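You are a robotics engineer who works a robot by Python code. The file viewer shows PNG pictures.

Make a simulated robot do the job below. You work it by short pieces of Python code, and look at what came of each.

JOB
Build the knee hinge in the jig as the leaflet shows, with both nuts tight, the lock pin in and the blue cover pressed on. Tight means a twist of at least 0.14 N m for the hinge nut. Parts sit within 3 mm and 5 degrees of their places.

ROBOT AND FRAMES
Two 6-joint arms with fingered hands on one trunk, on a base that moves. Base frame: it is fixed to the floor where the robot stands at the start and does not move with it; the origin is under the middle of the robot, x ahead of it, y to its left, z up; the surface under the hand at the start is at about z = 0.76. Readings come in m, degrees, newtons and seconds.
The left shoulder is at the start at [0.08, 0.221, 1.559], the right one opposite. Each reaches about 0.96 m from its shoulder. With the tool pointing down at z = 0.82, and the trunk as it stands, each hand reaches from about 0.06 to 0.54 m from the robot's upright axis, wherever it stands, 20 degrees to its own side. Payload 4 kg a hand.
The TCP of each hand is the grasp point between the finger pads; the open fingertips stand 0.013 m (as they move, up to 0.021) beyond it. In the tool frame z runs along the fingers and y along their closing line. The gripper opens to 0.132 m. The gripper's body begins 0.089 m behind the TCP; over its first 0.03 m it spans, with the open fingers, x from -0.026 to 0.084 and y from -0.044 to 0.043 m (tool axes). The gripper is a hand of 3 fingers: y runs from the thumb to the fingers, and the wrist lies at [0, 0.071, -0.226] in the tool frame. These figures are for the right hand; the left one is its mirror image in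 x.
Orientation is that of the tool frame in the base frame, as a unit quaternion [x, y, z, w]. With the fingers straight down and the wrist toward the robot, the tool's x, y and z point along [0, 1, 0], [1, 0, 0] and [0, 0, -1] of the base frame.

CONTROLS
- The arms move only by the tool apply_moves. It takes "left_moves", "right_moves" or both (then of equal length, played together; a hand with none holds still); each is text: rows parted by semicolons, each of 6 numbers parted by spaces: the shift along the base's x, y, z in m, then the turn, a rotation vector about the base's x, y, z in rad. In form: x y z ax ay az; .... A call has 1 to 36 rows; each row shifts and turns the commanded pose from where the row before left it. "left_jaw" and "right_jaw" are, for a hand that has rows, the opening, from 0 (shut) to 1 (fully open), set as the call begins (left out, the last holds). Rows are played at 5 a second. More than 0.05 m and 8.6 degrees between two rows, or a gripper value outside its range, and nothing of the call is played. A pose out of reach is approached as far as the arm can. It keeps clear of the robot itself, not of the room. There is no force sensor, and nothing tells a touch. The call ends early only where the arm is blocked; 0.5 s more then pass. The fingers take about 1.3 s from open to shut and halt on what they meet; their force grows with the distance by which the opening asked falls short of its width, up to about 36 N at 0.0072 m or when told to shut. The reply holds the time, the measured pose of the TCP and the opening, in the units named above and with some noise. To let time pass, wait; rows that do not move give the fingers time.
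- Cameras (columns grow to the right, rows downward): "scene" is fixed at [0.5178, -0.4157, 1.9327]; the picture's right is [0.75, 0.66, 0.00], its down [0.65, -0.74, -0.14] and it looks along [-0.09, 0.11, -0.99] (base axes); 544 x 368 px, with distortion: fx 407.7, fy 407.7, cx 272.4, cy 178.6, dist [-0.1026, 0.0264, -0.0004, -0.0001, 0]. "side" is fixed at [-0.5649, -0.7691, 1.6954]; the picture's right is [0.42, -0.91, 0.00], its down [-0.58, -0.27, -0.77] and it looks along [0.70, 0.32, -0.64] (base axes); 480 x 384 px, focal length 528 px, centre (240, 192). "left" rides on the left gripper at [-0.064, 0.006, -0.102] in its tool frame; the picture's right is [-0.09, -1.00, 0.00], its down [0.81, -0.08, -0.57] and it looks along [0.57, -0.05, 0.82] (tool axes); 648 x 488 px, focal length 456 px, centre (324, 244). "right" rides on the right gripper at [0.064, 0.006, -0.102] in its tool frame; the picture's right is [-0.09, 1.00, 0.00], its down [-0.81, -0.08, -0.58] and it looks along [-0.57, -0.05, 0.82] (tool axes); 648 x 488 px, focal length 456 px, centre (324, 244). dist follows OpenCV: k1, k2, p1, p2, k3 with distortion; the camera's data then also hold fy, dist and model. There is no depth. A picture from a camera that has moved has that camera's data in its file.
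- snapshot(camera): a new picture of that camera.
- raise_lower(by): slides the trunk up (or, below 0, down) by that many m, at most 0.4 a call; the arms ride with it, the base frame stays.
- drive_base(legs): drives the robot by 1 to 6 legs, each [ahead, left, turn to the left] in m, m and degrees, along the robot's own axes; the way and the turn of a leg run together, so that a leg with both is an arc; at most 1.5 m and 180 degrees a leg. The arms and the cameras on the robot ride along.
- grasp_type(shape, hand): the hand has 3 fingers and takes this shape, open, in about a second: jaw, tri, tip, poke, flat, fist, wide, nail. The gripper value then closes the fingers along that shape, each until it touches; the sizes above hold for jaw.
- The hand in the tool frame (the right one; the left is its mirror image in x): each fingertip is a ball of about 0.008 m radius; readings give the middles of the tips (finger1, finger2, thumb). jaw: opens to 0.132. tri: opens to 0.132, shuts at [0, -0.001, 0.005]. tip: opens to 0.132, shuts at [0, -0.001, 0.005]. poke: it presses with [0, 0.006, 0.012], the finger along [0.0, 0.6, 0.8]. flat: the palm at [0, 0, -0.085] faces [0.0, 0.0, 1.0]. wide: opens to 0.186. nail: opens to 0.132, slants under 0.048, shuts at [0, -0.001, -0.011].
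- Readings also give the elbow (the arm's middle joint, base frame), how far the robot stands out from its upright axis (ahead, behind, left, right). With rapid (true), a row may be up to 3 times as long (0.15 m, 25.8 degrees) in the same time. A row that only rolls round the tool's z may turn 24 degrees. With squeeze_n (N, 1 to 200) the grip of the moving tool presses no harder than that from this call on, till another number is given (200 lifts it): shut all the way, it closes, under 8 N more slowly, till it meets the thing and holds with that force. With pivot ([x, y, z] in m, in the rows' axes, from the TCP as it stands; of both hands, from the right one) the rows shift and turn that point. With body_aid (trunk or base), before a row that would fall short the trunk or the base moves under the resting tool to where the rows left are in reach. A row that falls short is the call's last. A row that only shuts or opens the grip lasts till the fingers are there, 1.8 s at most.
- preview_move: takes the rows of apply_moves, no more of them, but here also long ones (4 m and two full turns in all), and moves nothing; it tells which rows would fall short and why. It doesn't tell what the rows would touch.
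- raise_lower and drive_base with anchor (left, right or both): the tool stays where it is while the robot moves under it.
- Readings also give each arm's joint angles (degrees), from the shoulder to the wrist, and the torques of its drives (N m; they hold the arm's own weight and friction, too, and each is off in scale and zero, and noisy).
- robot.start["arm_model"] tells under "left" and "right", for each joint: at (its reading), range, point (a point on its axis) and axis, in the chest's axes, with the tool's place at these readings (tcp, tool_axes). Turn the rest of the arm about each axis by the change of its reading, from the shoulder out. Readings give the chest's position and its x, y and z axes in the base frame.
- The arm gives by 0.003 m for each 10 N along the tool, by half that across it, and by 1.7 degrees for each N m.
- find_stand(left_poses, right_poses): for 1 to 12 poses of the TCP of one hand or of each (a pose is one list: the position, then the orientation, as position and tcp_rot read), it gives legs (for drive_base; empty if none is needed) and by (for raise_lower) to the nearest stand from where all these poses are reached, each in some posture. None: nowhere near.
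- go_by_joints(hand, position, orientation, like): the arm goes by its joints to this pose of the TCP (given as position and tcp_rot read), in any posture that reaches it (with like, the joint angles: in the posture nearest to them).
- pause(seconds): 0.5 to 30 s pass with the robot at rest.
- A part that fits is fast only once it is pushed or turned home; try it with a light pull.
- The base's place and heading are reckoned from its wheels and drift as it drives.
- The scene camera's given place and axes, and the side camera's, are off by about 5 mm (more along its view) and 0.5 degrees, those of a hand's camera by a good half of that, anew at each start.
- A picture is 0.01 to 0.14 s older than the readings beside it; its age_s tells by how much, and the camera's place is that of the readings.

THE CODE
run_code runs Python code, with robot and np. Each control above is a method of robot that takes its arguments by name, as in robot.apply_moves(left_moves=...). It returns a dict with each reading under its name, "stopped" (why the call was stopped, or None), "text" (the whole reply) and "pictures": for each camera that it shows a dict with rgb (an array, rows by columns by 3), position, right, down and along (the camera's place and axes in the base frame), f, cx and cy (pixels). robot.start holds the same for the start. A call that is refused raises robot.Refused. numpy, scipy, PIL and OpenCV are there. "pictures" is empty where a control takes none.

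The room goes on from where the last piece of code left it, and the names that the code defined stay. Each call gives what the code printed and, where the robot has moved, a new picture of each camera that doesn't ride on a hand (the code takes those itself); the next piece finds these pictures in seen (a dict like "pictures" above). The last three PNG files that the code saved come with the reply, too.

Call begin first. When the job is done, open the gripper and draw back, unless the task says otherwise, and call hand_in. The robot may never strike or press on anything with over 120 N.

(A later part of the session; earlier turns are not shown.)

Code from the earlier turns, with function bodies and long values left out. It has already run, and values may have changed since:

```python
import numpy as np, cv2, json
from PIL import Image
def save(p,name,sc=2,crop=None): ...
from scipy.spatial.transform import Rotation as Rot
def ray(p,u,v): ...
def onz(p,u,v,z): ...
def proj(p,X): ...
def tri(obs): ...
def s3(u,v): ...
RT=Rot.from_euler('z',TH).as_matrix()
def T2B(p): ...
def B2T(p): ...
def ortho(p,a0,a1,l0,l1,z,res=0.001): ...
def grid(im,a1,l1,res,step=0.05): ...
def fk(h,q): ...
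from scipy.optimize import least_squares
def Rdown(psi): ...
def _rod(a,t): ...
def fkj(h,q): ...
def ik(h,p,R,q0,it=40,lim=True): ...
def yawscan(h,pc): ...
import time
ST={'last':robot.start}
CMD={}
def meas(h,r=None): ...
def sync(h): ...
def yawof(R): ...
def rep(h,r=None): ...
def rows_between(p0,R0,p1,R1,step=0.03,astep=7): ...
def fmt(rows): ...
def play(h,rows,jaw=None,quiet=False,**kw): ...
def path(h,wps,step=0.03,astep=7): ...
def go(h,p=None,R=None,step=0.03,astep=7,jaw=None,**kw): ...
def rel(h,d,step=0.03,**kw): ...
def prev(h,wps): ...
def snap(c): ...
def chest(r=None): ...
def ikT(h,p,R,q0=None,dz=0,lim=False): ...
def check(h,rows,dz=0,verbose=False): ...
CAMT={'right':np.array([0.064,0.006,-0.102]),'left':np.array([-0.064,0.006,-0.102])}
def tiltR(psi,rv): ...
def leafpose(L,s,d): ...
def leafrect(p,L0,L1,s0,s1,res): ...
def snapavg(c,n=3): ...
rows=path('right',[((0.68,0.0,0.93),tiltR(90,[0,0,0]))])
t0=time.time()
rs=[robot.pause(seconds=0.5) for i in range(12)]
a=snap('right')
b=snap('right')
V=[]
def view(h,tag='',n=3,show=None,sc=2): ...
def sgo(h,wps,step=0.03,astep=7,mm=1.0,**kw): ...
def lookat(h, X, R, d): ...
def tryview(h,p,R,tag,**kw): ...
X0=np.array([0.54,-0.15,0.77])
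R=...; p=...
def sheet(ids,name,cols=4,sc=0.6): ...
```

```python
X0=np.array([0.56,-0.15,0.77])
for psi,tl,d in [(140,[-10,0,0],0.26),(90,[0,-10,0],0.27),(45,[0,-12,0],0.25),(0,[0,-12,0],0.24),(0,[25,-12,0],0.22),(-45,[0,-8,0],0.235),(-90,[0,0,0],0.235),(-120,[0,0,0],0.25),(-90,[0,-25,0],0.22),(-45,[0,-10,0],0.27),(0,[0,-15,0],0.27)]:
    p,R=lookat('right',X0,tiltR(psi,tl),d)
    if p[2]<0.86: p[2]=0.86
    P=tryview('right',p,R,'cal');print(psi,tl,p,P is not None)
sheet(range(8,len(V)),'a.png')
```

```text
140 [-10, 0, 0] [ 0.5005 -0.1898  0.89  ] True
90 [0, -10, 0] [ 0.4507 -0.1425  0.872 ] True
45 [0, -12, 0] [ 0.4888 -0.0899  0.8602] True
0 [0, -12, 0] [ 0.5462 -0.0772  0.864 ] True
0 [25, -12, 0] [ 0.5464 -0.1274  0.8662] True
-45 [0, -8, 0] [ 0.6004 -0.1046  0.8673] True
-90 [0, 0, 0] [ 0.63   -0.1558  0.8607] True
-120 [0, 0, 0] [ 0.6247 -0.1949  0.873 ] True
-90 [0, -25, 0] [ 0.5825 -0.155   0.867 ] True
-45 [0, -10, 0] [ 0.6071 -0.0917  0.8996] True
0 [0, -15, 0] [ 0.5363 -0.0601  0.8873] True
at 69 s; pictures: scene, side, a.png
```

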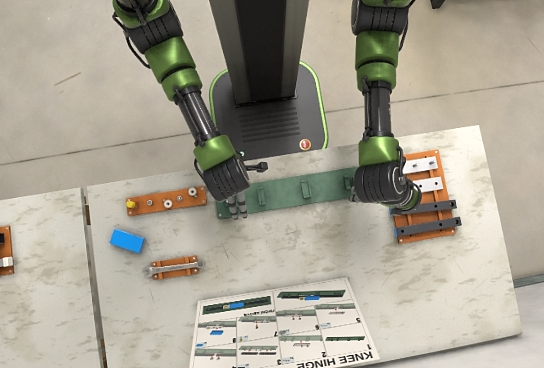

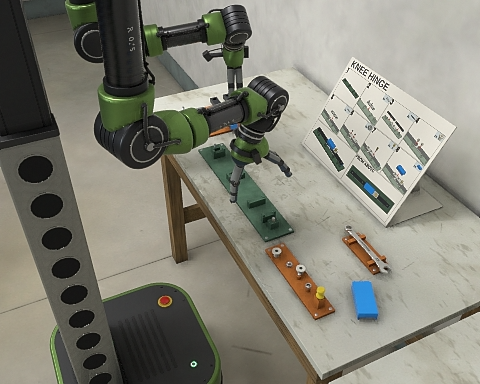

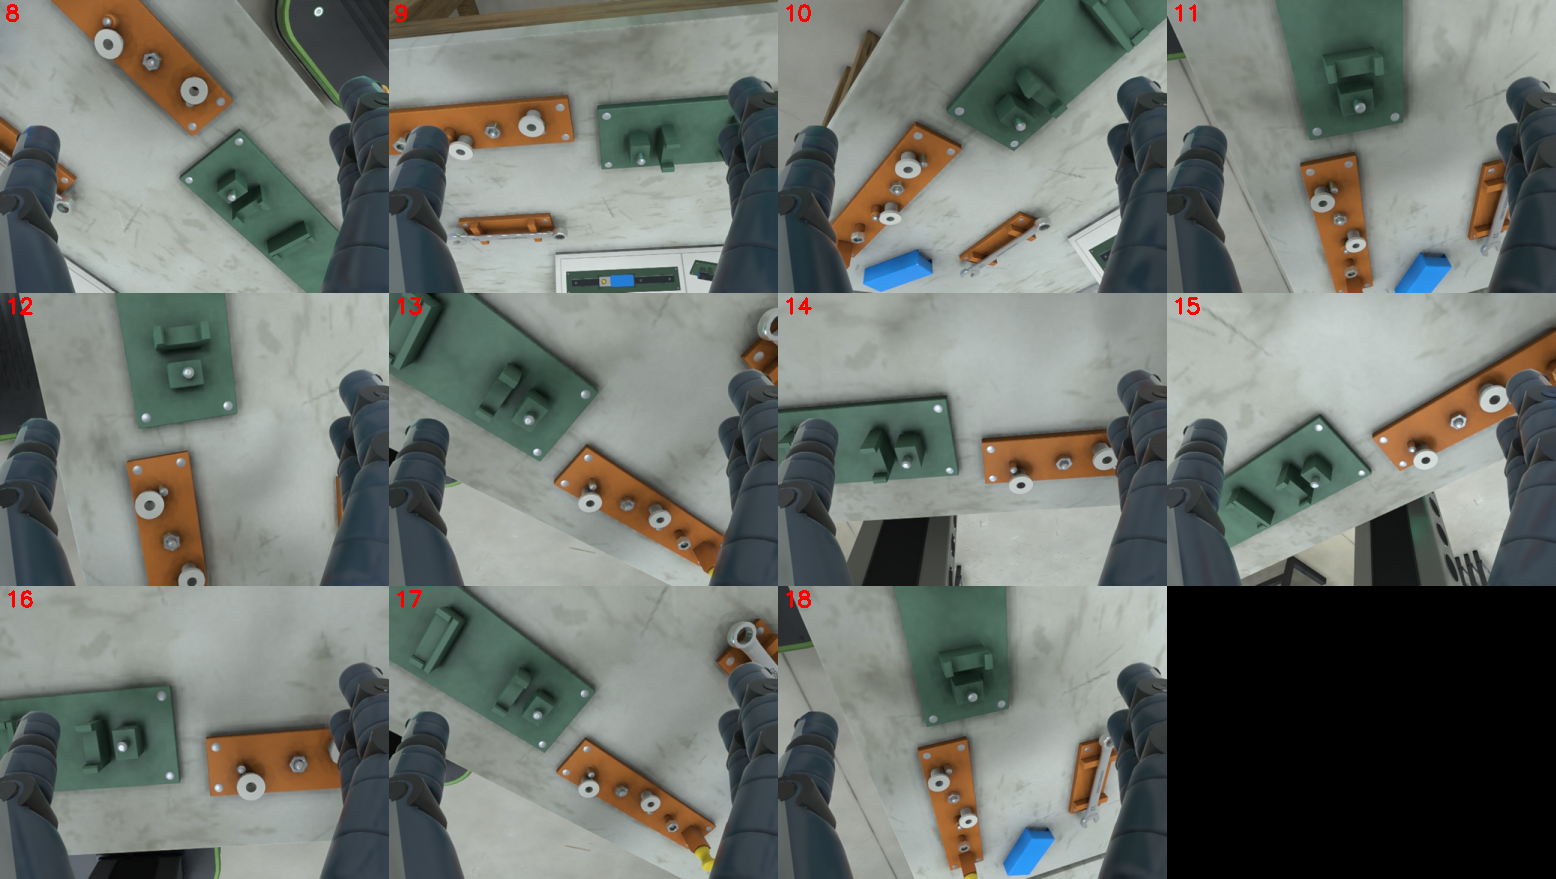

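```python
sgo('right',[((0.56,-0.12,0.90),tiltR(45,[0,-15,0])),((0.50,-0.22,0.92),90)])
n0=len(V)
X0=np.array([0.55,0.33,0.77])
for psi,tl,d in [(-90,[0,0,0],0.27),(-90,[0,20,0],0.23),(-130,[0,0,0],0.245),(-180,[25,0,0],0.23),(-140,[10,0,0],0.27),(-90,[0,-10,0],0.27),(-45,[0,-14,0],0.26),(0,[0,-14,0],0.25),(0,[-25,-14,0],0.23),(45,[0,-8,0],0.245),(90,[0,0,0],0.245),(120,[0,0,0],0.25),(90,[0,-25,0],0.23),(45,[0,-12,0],0.27),(0,[0,-16,0],0.27)]:
    p,R=lookat('left',X0,tiltR(psi,tl),d)
    if p[2]<0.87: p[2]=0.87
    P=tryview('left',p,R,'cal');print(psi,tl,p,P is not None)
sheet(range(n0,len(V)),'a.png')
```

```text
r t=72.3 p=[ 0.5006 -0.2166  0.9218] yaw=90.2 z=[-0.006  0.004 -1.   ] err_mm=[0.6 3.4 1.8] err_deg=[0.2 0.3 0.2] w=0.1320 q=[ -1 -20   0 108 -40 -90 -89] ch=1.558 stop=None
-90 [0, 0, 0] [0.4601 0.3225 0.8894] True
-90 [0, 20, 0] [0.5166 0.3245 0.8743] True
-130 [0, 0, 0] [0.488  0.3738 0.87  ] True
-180 [25, 0, 0] [0.5445 0.3542 0.8769] True
-140 [10, 0, 0] [0.4865 0.3723 0.8987] True
-90 [0, -10, 0] [0.4407 0.3225 0.872 ] True
-45 [0, -14, 0] [0.4701 0.2655 0.87  ] True
0 [0, -14, 0] [0.5314 0.2515 0.8715] True
0 [-25, -14, 0] [0.5315 0.3057 0.8754] True
45 [0, -8, 0] [0.5936 0.2809 0.876 ] True
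90 [0, 0, 0] [0.6257 0.3363 0.87  ] True
120 [0, 0, 0] [0.6147 0.3749 0.873 ] True
90 [0, -25, 0] [0.5742 0.3355 0.8769] True
45 [0, -12, 0] [0.5925 0.2717 0.9011] True
0 [0, -16, 0] [0.5243 0.2401 0.8869] True
at 101 s; pictures: scene, side, a.png
```

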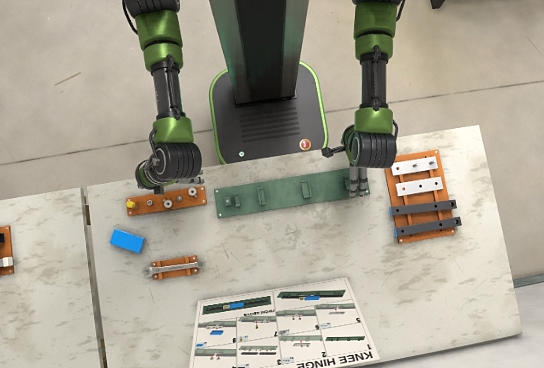

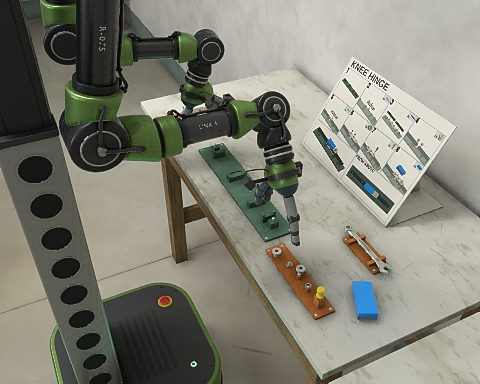

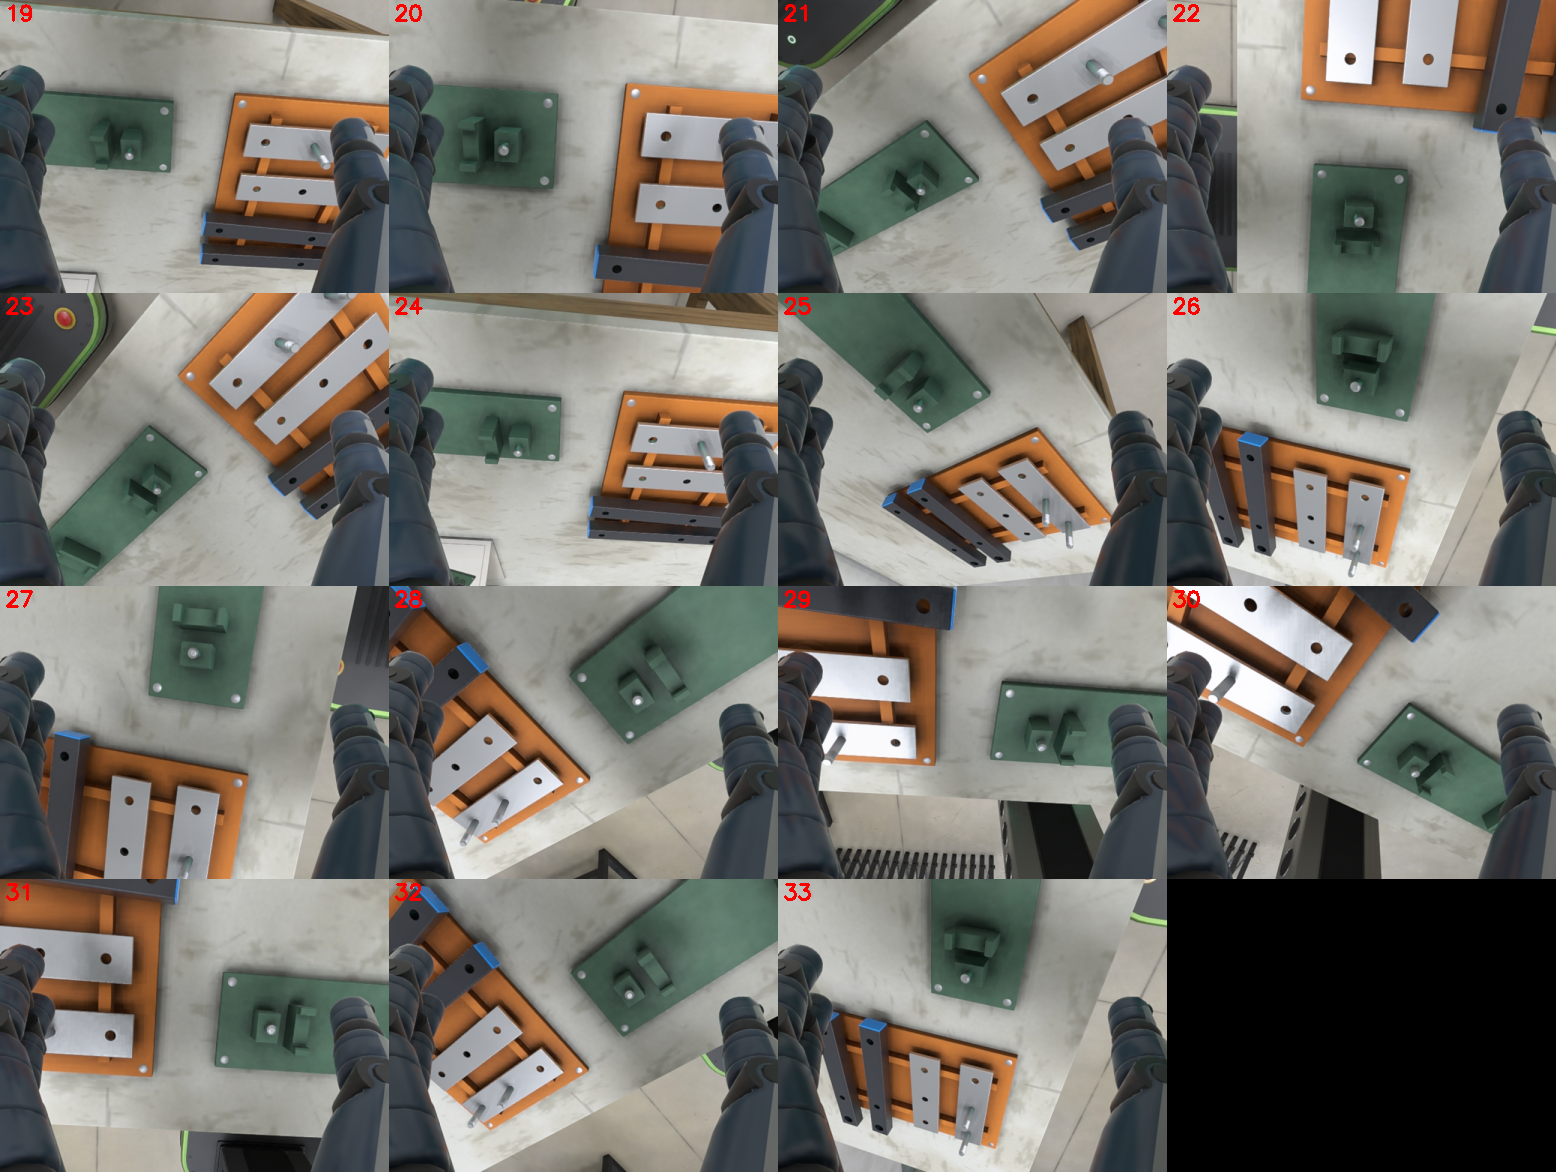

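```python
n0=len(V)
sgo('left',[((0.55,0.30,0.90),tiltR(-45,[0,-15,0]))],quiet=True)
for X,psi,tl,d in [((0.56,0.45,0.78),-90,[0,20,0],0.23),((0.66,0.45,0.78),-90,[0,10,0],0.24),((0.62,0.46,0.78),-90,[0,-10,0],0.27),((0.55,0.22,0.78),-90,[0,10,0],0.24),((0.55,0.10,0.78),-110,[0,5,0],0.23),((0.55,0.07,0.78),-180,[15,0,0],0.22)]:
    p,R=lookat('left',X,tiltR(psi,tl),d)
    if p[2]<0.87: p[2]=0.87
    P=tryview('left',p,R,'cal');print(psi,tl,p,P is not None)
save(V[n0]['rgb'],'a.png',2);save(V[n0+1]['rgb'],'b.png',2);save(V[n0+2]['rgb'],'c.png',2)
def camT(P): return B2T(P['position']),RT.T@Rot.from_matrix(np.stack([P['right'],P['down'],P['along']],1)).as_matrix()
for h in ('right','left'):
    a=[];b=[]
    for P in V:
        if P['h']!=h: continue
        c,C=camT(P);p,R=P['me'];a.append(np.r_[R.T@(c-p)*1000,np.degrees(Rot.from_matrix(R.T@C).as_rotvec())])
        p2,R2=P['cmd'];b.append(np.r_[(p-p2)*1000,np.degrees(Rot.from_matrix(R@R2.T).as_rotvec())])
    print(h,'cam in measured tool',np.mean(a,0),np.std(a,0));print('  meas-cmd',np.mean(b,0),np.std(b,0))
```

```text
-90 [0, 20, 0] [0.5266 0.4445 0.8843] True
-90 [0, 10, 0] [0.6048 0.444  0.886 ] True
-90 [0, -10, 0] [0.5107 0.4525 0.882 ] True
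-90 [0, 10, 0] [0.4948 0.214  0.886 ] True
-110 [0, 5, 0] [0.4928 0.1178 0.8719] True
-180 [15, 0, 0] [0.545  0.109  0.8716] True
right cam in measured tool [  63.5721    5.6548 -101.577   -26.5325  -29.076    92.0287] [1.1126 1.0437 0.8228 0.075  0.1    0.0996]
  meas-cmd [ 0.2996  2.0923  0.8767 -0.0263  0.0269  0.1215] [0.8671 0.7928 0.7146 0.1694 0.1805 0.1492]
left cam in measured tool [ -63.7682    5.7012 -101.8618  -26.5333   29.1072  -92.0349] [0.906  1.1541 0.9062 0.0621 0.1175 0.087 ]
  meas-cmd [ 2.6922  0.0544  0.721   0.0281  0.0841 -0.1299] [0.7548 0.8694 1.0577 0.1493 0.1634 0.1275]
at 114 s; pictures: scene, side, a.png, b.png, c.png
```

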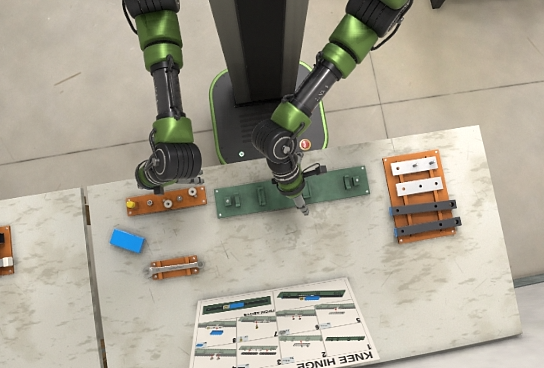

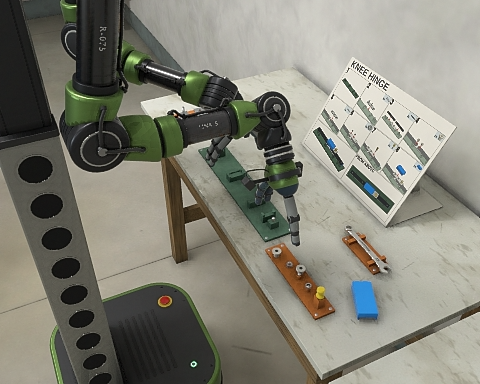

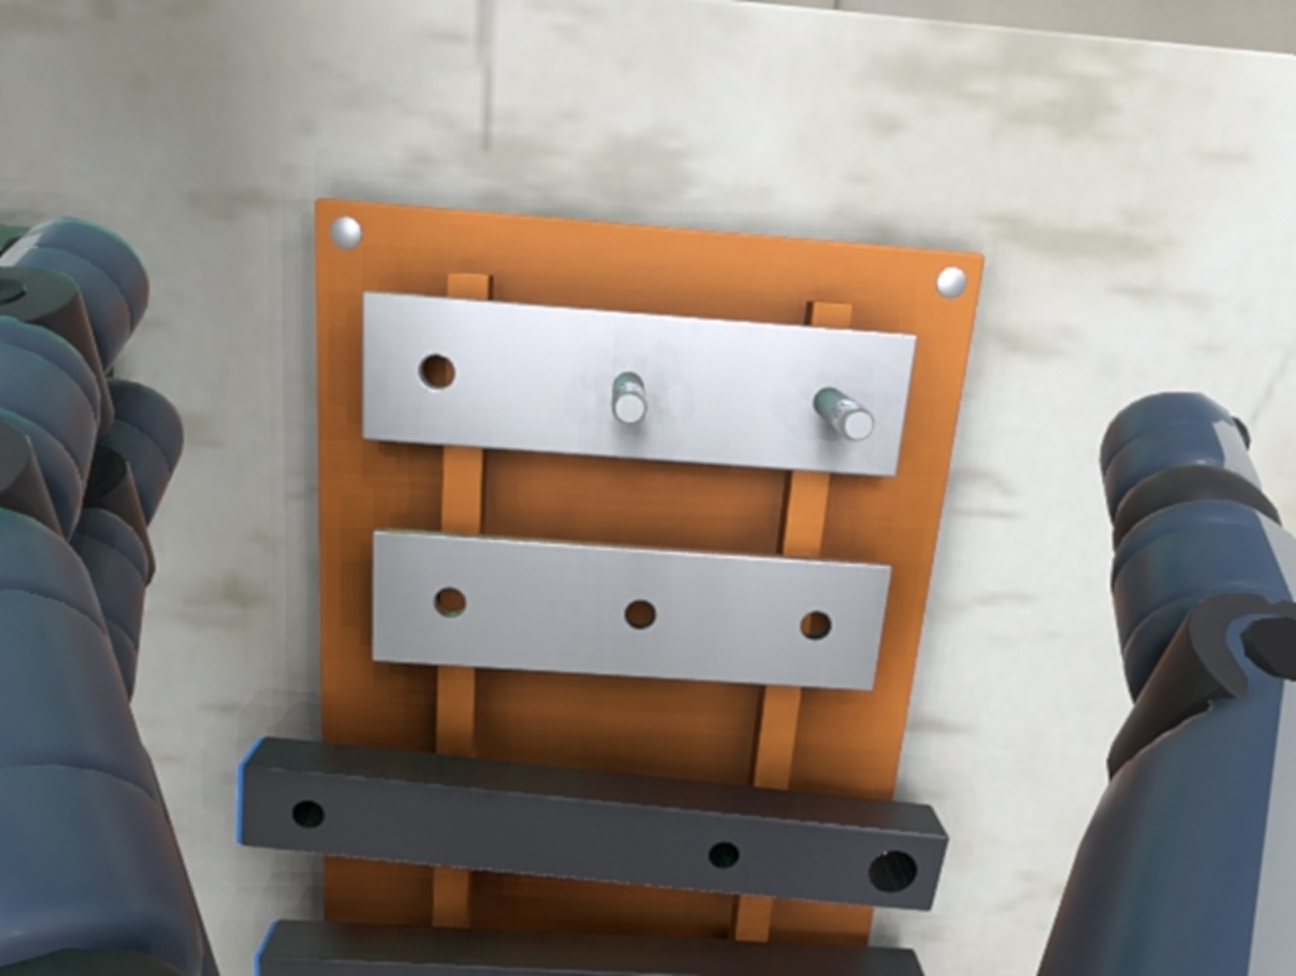

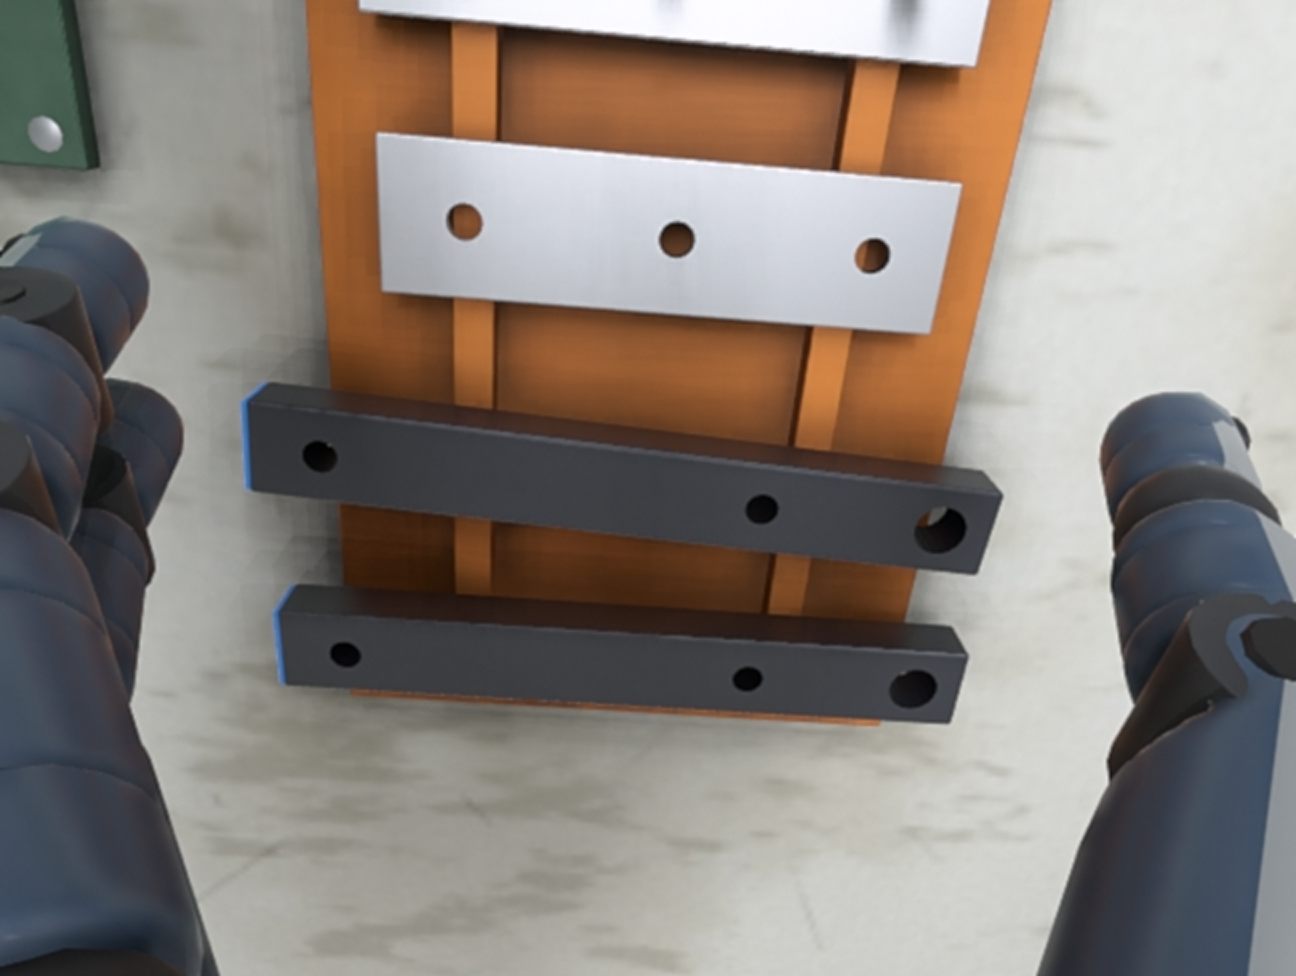

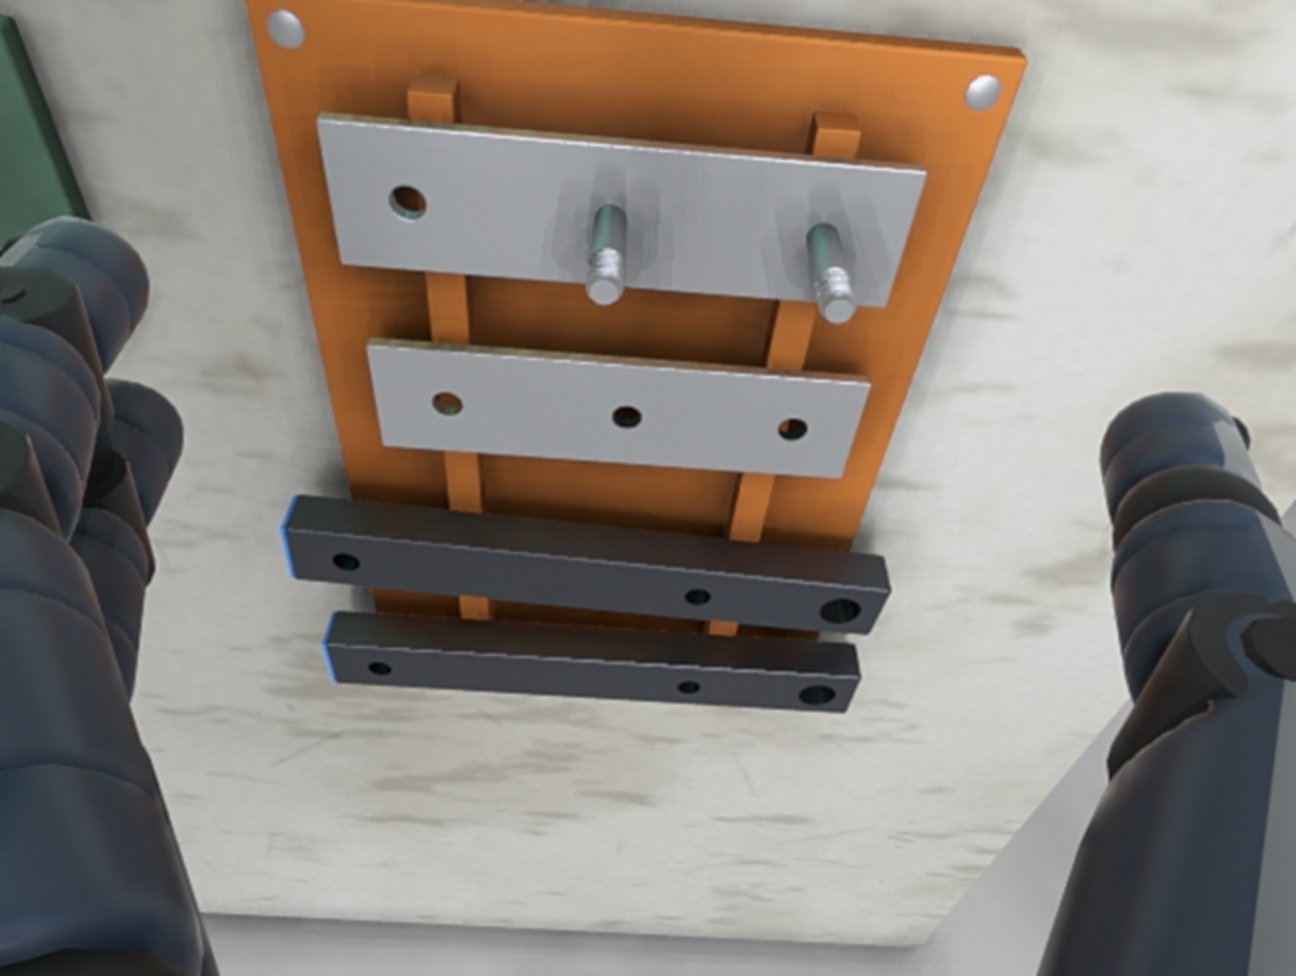

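```python
F0=455.5
def cam0(P): return camT(P)
def pj(c,C,X,f=F0):
    Y=(np.atleast_2d(X)-c)@C
    return np.stack([324+f*Y[:,0]/Y[:,2],244+f*Y[:,1]/Y[:,2]],1)
def bk(c,C,u,v,z,f=F0):
    d=C@np.array([(u-324)/f,(v-244)/f,1]);return c+d*(z-c[2])/d[2]
def orthoC(img,c,C,a0,a1,l0,l1,z,res,f=F0):
    A=a1-np.arange(int(round((a1-a0)/res)))*res;L=l1-np.arange(int(round((l1-l0)/res)))*res
    AA,LL=np.meshgrid(A,L,indexing='ij')
    uv=pj(c,C,np.stack([AA.ravel(),LL.ravel(),np.full(AA.size,z)],1),f).astype(np.float32)
    return cv2.remap(img,uv[:,0].reshape(AA.shape),uv[:,1].reshape(AA.shape),cv2.INTER_CUBIC)
# finger masks from the stack of views
FM={}
for h in ('right','left'):
    st=np.array([P['rgb'] for P in V if P['h']==h]).astype(float).mean(3)
    m=(np.percentile(st,85,axis=0)<135).astype(np.uint8)
    m=cv2.morphologyEx(m,cv2.MORPH_CLOSE,np.ones((25,25),np.uint8));FM[h]=cv2.dilate(m,np.ones((13,13),np.uint8))
Image.fromarray(np.hstack([FM['right'],FM['left']])*255).save('m.png')
acc=np.zeros((700,2200,3));cnt=np.zeros((700,2200,1))
for P in V:
    c,C=cam0(P);w=orthoC(1-FM[P['h']].astype(np.float32),c,C,0.43,0.78,-0.5,0.6,0.766,0.0005)[...,None].clip(0,1)
    AA,LL=np.meshgrid(0.78-np.arange(700)*.0005,0.6-np.arange(2200)*.0005,indexing='ij')
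    d2=(AA-c[0])**2+(LL-c[1])**2+(c[2]-.766)**2
    w=w*((((AA-c[0])*C[0,2]+(LL-c[1])*C[1,2]+(0.766-c[2])*C[2,2])>0.05)*(0.04/d2)**8)[...,None]
    acc+=w*orthoC(P['rgb'],c,C,0.43,0.78,-0.5,0.6,0.766,0.0005);cnt+=w
mos=(acc/np.maximum(cnt,1e-12)).clip(0,255).astype(np.uint8)
Image.fromarray(grid(mos[:,:1200],0.78,0.6,0.0005)).save('a.png');Image.fromarray(grid(mos[:,1000:],0.78,0.1,0.0005)).save('b.png')
for h in ('right','left'):
    a=[]
    for P in V:
        if P['h']!=h: continue
        c,C=camT(P);p,R=P['cmd'];a.append((c-p-R@CAMT[h])*1000)
    print(h,'cam-cmd',np.mean(a,0),np.std(a,0))
```

```text
right cam-cmd [0.4582 1.06   0.52  ] [0.9901 0.8224 0.8999]
left cam-cmd [3.7687 0.8051 0.6736] [0.6606 1.0798 1.0048]
at 114 s; pictures: m.png, a.png, b.png
```

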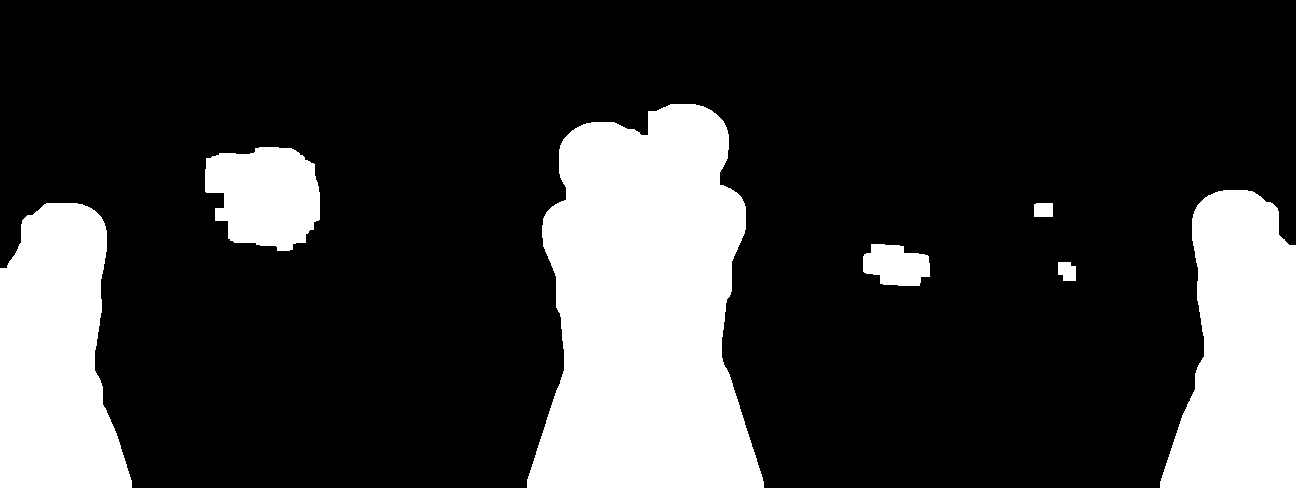

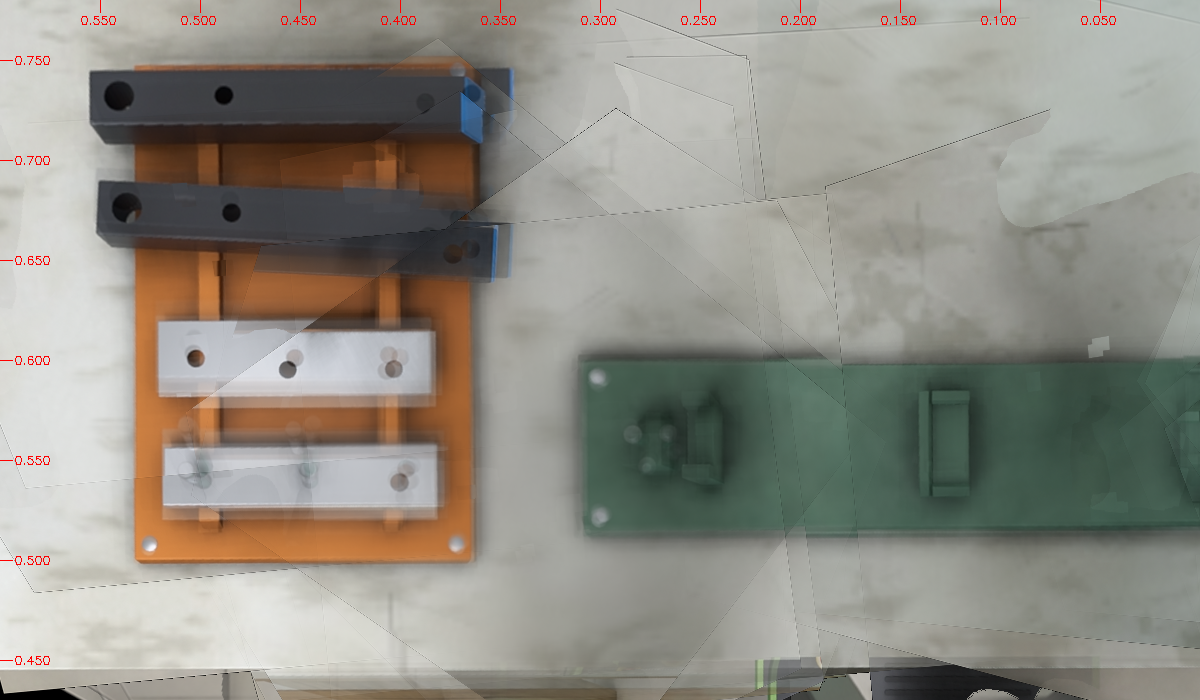

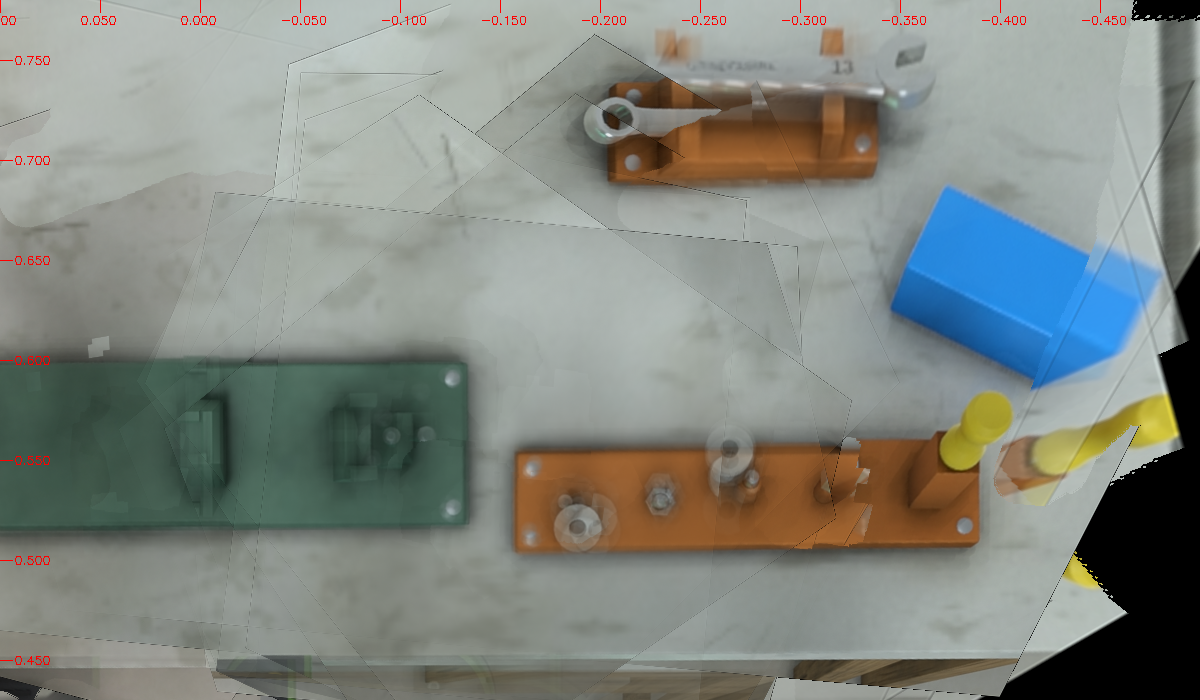

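```python
from scipy import ndimage as ndi
for h in FM:
    n,lab=cv2.connectedComponents(FM[h]);keep=set(lab[-1,:])-{0};FM[h]=np.isin(lab,list(keep)).astype(np.uint8)
SCR={'JRn':(0.526,-0.125),'JRf':(0.591,-0.126),'JLn':(0.522,0.300),'JLf':(0.591,0.301),'S1':(0.512,-0.165),'S2':(0.546,-0.166),'S3':(0.517,-0.382),'W1':(0.699,-0.216),'W3':(0.708,-0.331),'T1':(0.508,0.372),'T2':(0.508,0.525)}
def findscrew(P,c,C,a,l,z=0.767,mask=None,dbg=None):
    uv=pj(c,C,[a,l,z])[0]
    if (np.array([a,l,z])-c)@C[:,2]<0.05 or not(14<uv[0]<634 and 14<uv[1]<474): return None
    mask=FM[P['h']] if mask is None else mask
    if mask[int(uv[1]),int(uv[0])]: return None
    res=0.0002;hw=0.012
    o=orthoC(P['rgb'],c,C,a-hw,a+hw,l-hw,l+hw,z,res).astype(float)
    green=o[...,1]
    bgc=np.median(o.reshape(-1,3)[(o.max(2)-o.min(2)).ravel()>20],0) if ((o.max(2)-o.min(2))>20).sum()>500 else None
    if bgc is None: return None
    g=o[...,2] if bgc[0]>bgc[1] else o[...,0]     # blue channel on orange, red channel on green
    b=bgc[2] if bgc[0]>bgc[1] else bgc[0]
    m=(g>b+32).astype(np.uint8)
    n,lab,st,ce=cv2.connectedComponentsWithStats(m)
    best=None
    for i in range(1,n):
        ar=st[i,4]*res*res*1e6;w,hh=st[i,2]*res*1e3,st[i,3]*res*1e3
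        if 30<ar<75 and 6<w<10.5 and 6<hh<10.5 and ar/(w*hh)>0.70 and np.hypot(*(ce[i]-60))<32: best=i
    if best is None: return None
    X=np.array([a+hw-ce[best][1]*res,l+hw-ce[best][0]*res,z])
    if dbg is not None: dbg.append(cv2.circle(o.astype(np.uint8).copy(),tuple(np.round(ce[best]).astype(int).tolist()),19,(255,0,0),1))
    return pj(c,C,X)[0],X,st[best,4]*res*res*1e6
OBS=[];dbg=[]
for P in V:
    c,C=cam0(P)
    for k,(a,l) in SCR.items():
        r=findscrew(P,c,C,a,l,dbg=dbg)
        if r: OBS.append((P['id'],k,r[0]))
print(len(OBS),{k:sum(o[1]==k for o in OBS) for k in SCR})
while len(dbg)%14: dbg.append(dbg[0]*0)
Image.fromarray(np.vstack([np.hstack(dbg[i:i+14]) for i in range(0,len(dbg),14)])).save('a.png')
```

```text
138 {'JRn': 17, 'JRf': 16, 'JLn': 16, 'JLf': 17, 'S1': 18, 'S2': 17, 'S3': 1, 'W1': 10, 'W3': 3, 'T1': 17, 'T2': 6}
at 114 s; pictures: a.png
```

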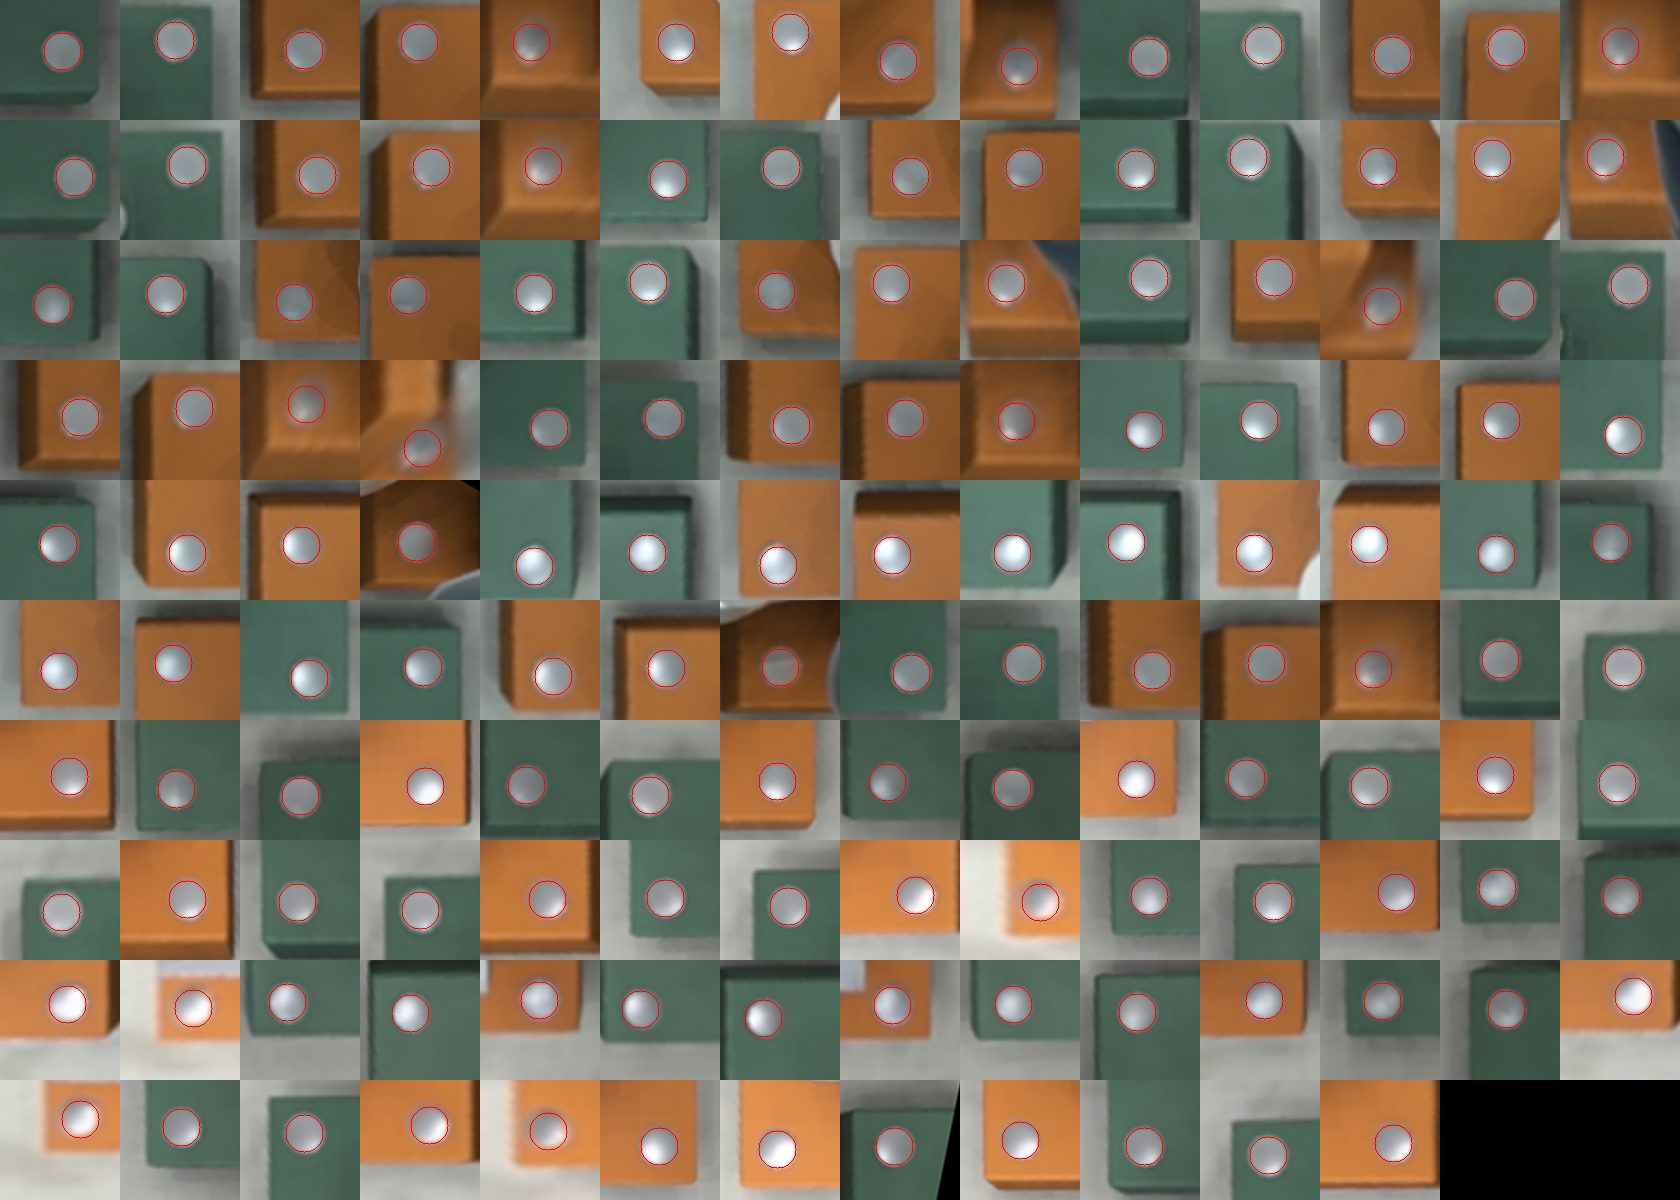

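```python
RC0={}
for h in ('right','left'):
    RC0[h]=Rot.from_matrix([P['me'][1].T@camT(P)[1] for P in V if P['h']==h]).mean().as_matrix()
def toolfromcam(P):
    c,C=camT(P);R=C@RC0[P['h']].T;return c-R@CAMT[P['h']],R
def toolfk(P):
    p,R,_,_=fkj(P['h'],P['q']);c,C=P['chest'];return c+C@p,C@R
def avgpose(ps,ws,wr):
    return np.average([a for a,b in ps],0,ws),Rot.from_matrix([b for a,b in ps]).mean(weights=wr).as_matrix()
SRC={'cmd':lambda P:P['cmd'],'me':lambda P:P['me'],'cam':toolfromcam,'fk':toolfk,'cmdpos_camrot':lambda P:(P['cmd'][0],toolfromcam(P)[1]),'me+cam':lambda P:avgpose([P['me'],toolfromcam(P)],[1,1],[1,1])}
for h in ('right','left'):
    ob=[o for o in OBS if V[o[0]]['h']==h];ks=[k for k in SCR if sum(o[1]==k for o in ob)>=5];ob=[o for o in ob if o[1] in ks]
    for sn,sf in SRC.items():
        TP={i:sf(V[i]) for i in set(o[0] for o in ob)}
        def res(x):
            t=CAMT[h]+x[:3];Rc=RC0[h]@Rot.from_rotvec(x[3:6]).as_matrix();out=[]
            for i,k,uv in ob:
                p,R=TP[i];j=ks.index(k);out.append(pj(p+R@t,R@Rc,x[6+3*j:9+3*j])[0]-uv)
            return np.ravel(out)
        x0=np.r_[np.zeros(6),np.ravel([[*SCR[k],0.767] for k in ks])]
        s=least_squares(res,x0)
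        print(h,sn.ljust(14),'rms',np.sqrt(np.mean(s.fun**2)).round(2),'dt',(s.x[:3]*1000).round(2),'dr',np.degrees(s.x[3:6]).round(2),s.x[6:12])
```

```text
right cmd            rms 1.01 dt [ 4.67  0.45 -3.09] dr [-0.25  0.25 -0.38] [ 0.5242 -0.126   0.7684  0.5923 -0.1254  0.7685]
right me             rms 0.9 dt [ 4.06  0.06 -0.76] dr [-0.11  0.23 -0.23] [ 0.5247 -0.1241  0.7663  0.5927 -0.1235  0.7665]
right cam            rms 0.94 dt [ 4.96  0.23 -4.86] dr [-0.04  0.26 -0.42] [ 0.5241 -0.1249  0.7695  0.5923 -0.1241  0.7692]
right fk             rms 0.99 dt [ 7.5   1.14 -2.99] dr [-0.59  0.06 -0.17] [ 0.5212 -0.1239  0.7694  0.5901 -0.1234  0.7699]
right cmdpos_camrot  rms 0.81 dt [ 4.47  0.83 -3.36] dr [-0.2   0.11 -0.28] [ 0.5241 -0.1261  0.7686  0.5921 -0.1255  0.7686]
right me+cam         rms 0.71 dt [ 4.49  0.13 -2.76] dr [-0.08  0.25 -0.33] [ 0.5244 -0.1245  0.7679  0.5925 -0.1238  0.7678]
left cmd            rms 0.8 dt [ 0.25 -0.94 -4.9 ] dr [ 0.24 -0.12  0.4 ] [0.5185 0.2998 0.7672 0.587  0.2999 0.767 ]
left me             rms 1.14 dt [-0.55 -1.08 -5.26] dr [ 0.03 -0.15  0.13] [0.5212 0.3002 0.7686 0.5896 0.3003 0.7684]
left cam            rms 1.17 dt [-0.55  0.1  -4.66] dr [-0.11  0.07  0.04] [0.5223 0.3008 0.7688 0.5907 0.3011 0.7687]
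left fk             rms 1.1 dt [-0.68 -0.29 -2.53] dr [-0.33 -0.04  0.16] [0.5189 0.3005 0.7696 0.5868 0.3005 0.7702]
left cmdpos_camrot  rms 0.74 dt [ 0.64 -1.22 -4.72] dr [ 0.22 -0.16  0.22] [0.5185 0.2999 0.7681 0.5867 0.2999 0.7679]
left me+cam         rms 0.92 dt [-0.52 -0.49 -4.93] dr [-0.04 -0.04  0.08] [0.5217 0.3005 0.7687 0.5901 0.3007 0.7686]
at 114 s; pictures: none, as the robot has not moved
```

```python
from scipy.sparse import lil_matrix
HE={'right':[CAMT['right']+[0.0045,0.0004,-0.003],RC0['right']@Rot.from_rotvec(np.radians([-.15,.2,-.33])).as_matrix()],
    'left':[CAMT['left']+[0.000,-0.0008,-0.0048],RC0['left']@Rot.from_rotvec(np.radians([.1,-.1,.2])).as_matrix()]}
OFF={}
for h in HE:
    d=[(P['me'][0]+toolfromcam(P)[0])/2-P['cmd'][0] for P in V if P['h']==h];OFF[h]=np.mean(d,0)
print(OFF)
def tool0(P):
    a=P['me'];b=toolfromcam(P);c=(P['cmd'][0]+P.get('off',OFF[P['h']]),P['cmd'][1])
    return avgpose([a,b,c],[1,1,2],[1,2,0.2])
def camof(P,tp=None):
    p,R=tp or P.get('tool') or tool0(P);t,Rc=HE[P['h']];return p+R@t,R@Rc
# table patches
def hp(im):
    g=im.astype(np.float32).mean(2);return cv2.GaussianBlur(g,(0,0),1.0)/(cv2.GaussianBlur(g,(0,0),7)+1)-1
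ZT=0.760;res=0.0005
a0,a1,l0,l1=0.455,0.80,-0.5,0.64
BOX=[(0.512,0.602,-0.136,0.31,0.77),(0.53,0.585,-0.11,0.285,0.80),(0.50,0.56,-0.39,-0.156,0.79),(0.515,0.545,-0.385,-0.345,0.83),(0.685,0.745,-0.365,-0.19,0.79),(0.575,0.665,-0.45,-0.335,0.785),(0.497,0.755,0.345,0.555,0.80),(0.53,0.56,0.44,0.51,0.82)]
def tablemaps(P):
    c,C=camof(P);o=orthoC(P['rgb'],c,C,a0,a1,l0,l1,ZT,res)
    m=orthoC((1-FM[P['h']]).astype(np.float32),c,C,a0,a1,l0,l1,ZT,res)>0.99
    AA,LL=np.meshgrid(a1-np.arange(o.shape[0])*res,l1-np.arange(o.shape[1])*res,indexing='ij')
    m&=((AA-c[0])*C[0,2]+(LL-c[1])*C[1,2]+(ZT-c[2])*C[2,2]>0.05)&(np.hypot(AA-c[0],LL-c[1])<1.25*(c[2]-ZT));m=m.astype(np.uint8)
    for b in BOX:
        pts=np.array([[a,l,z] for a in b[:2] for l in b[2:4] for z in (ZT,b[4])]);pts=c+(pts-c)*((ZT-c[2])/(pts[:,2]-c[2]))[:,None]
        cv2.fillConvexPoly(m,cv2.convexHull(np.stack([(l1-pts[:,1])/res,(a1-pts[:,0])/res],1).astype(np.int32)),0)
    return hp(o),cv2.erode(m,np.ones((75,75),np.uint8),borderValue=0),c,C
TM={P['id']:tablemaps(P) for P in V}
POBS=[];PTS={}
for r0 in range(40,TM[0][0].shape[0]-40,36):
  for c0 in range(40,TM[0][0].shape[1]-40,36):
    ids=[i for i in TM if TM[i][1][r0,c0]]
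    if len(ids)<3: continue
    X=np.array([a1-r0*res,l1-c0*res,ZT])
    ref=min(ids,key=lambda i:np.linalg.norm(TM[i][2]-X));t=TM[ref][0][r0-22:r0+23,c0-22:c0+23]
    ob=[(ref,pj(*TM[ref][2:],X)[0])]
    for i in ids:
        if i==ref: continue
        s=cv2.matchTemplate(TM[i][0][r0-30:r0+31,c0-30:c0+31],t,cv2.TM_CCOEFF_NORMED);y,x=np.unravel_index(s.argmax(),s.shape)
        if s.max()<0.75 or not(0<y<16 and 0<x<16): continue
        gy=(s[y+1,x]-s[y-1,x])/2;gx=(s[y,x+1]-s[y,x-1])/2
        Hs=np.array([[s[y+1,x]+s[y-1,x]-2*s[y,x],(s[y+1,x+1]+s[y-1,x-1]-s[y+1,x-1]-s[y-1,x+1])/4],[0,s[y,x+1]+s[y,x-1]-2*s[y,x]]]);Hs[1,0]=Hs[0,1]
        if np.linalg.eigvalsh(Hs).max()>-0.015: continue
        dy,dx=-np.linalg.solve(Hs,[gy,gx])
        ob.append((i,pj(*TM[i][2:],X-[(y+dy-8)*res,(x+dx-8)*res,0])[0]))
    if len(ob)>=3:
        k=f'p{r0}_{c0}';PTS[k]=X
        POBS+=[(i,k,uv) for i,uv in ob]
print(len(PTS),len(POBS),[sum(o[0]==i for o in POBS) for i in TM])
```

```text
{'right': array([0.0004, 0.0016, 0.0007]), 'left': array([0.0032, 0.0004, 0.0007])}
120 747 [28, 31, 18, 12, 5, 33, 13, 20, 46, 6, 4, 26, 36, 18, 28, 28, 24, 25, 31, 12, 25, 6, 19, 27, 6, 4, 19, 23, 3, 8, 10, 11, 5, 26, 0, 0, 0, 50, 28, 33]
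at 114 s; pictures: none, as the robot has not moved
```

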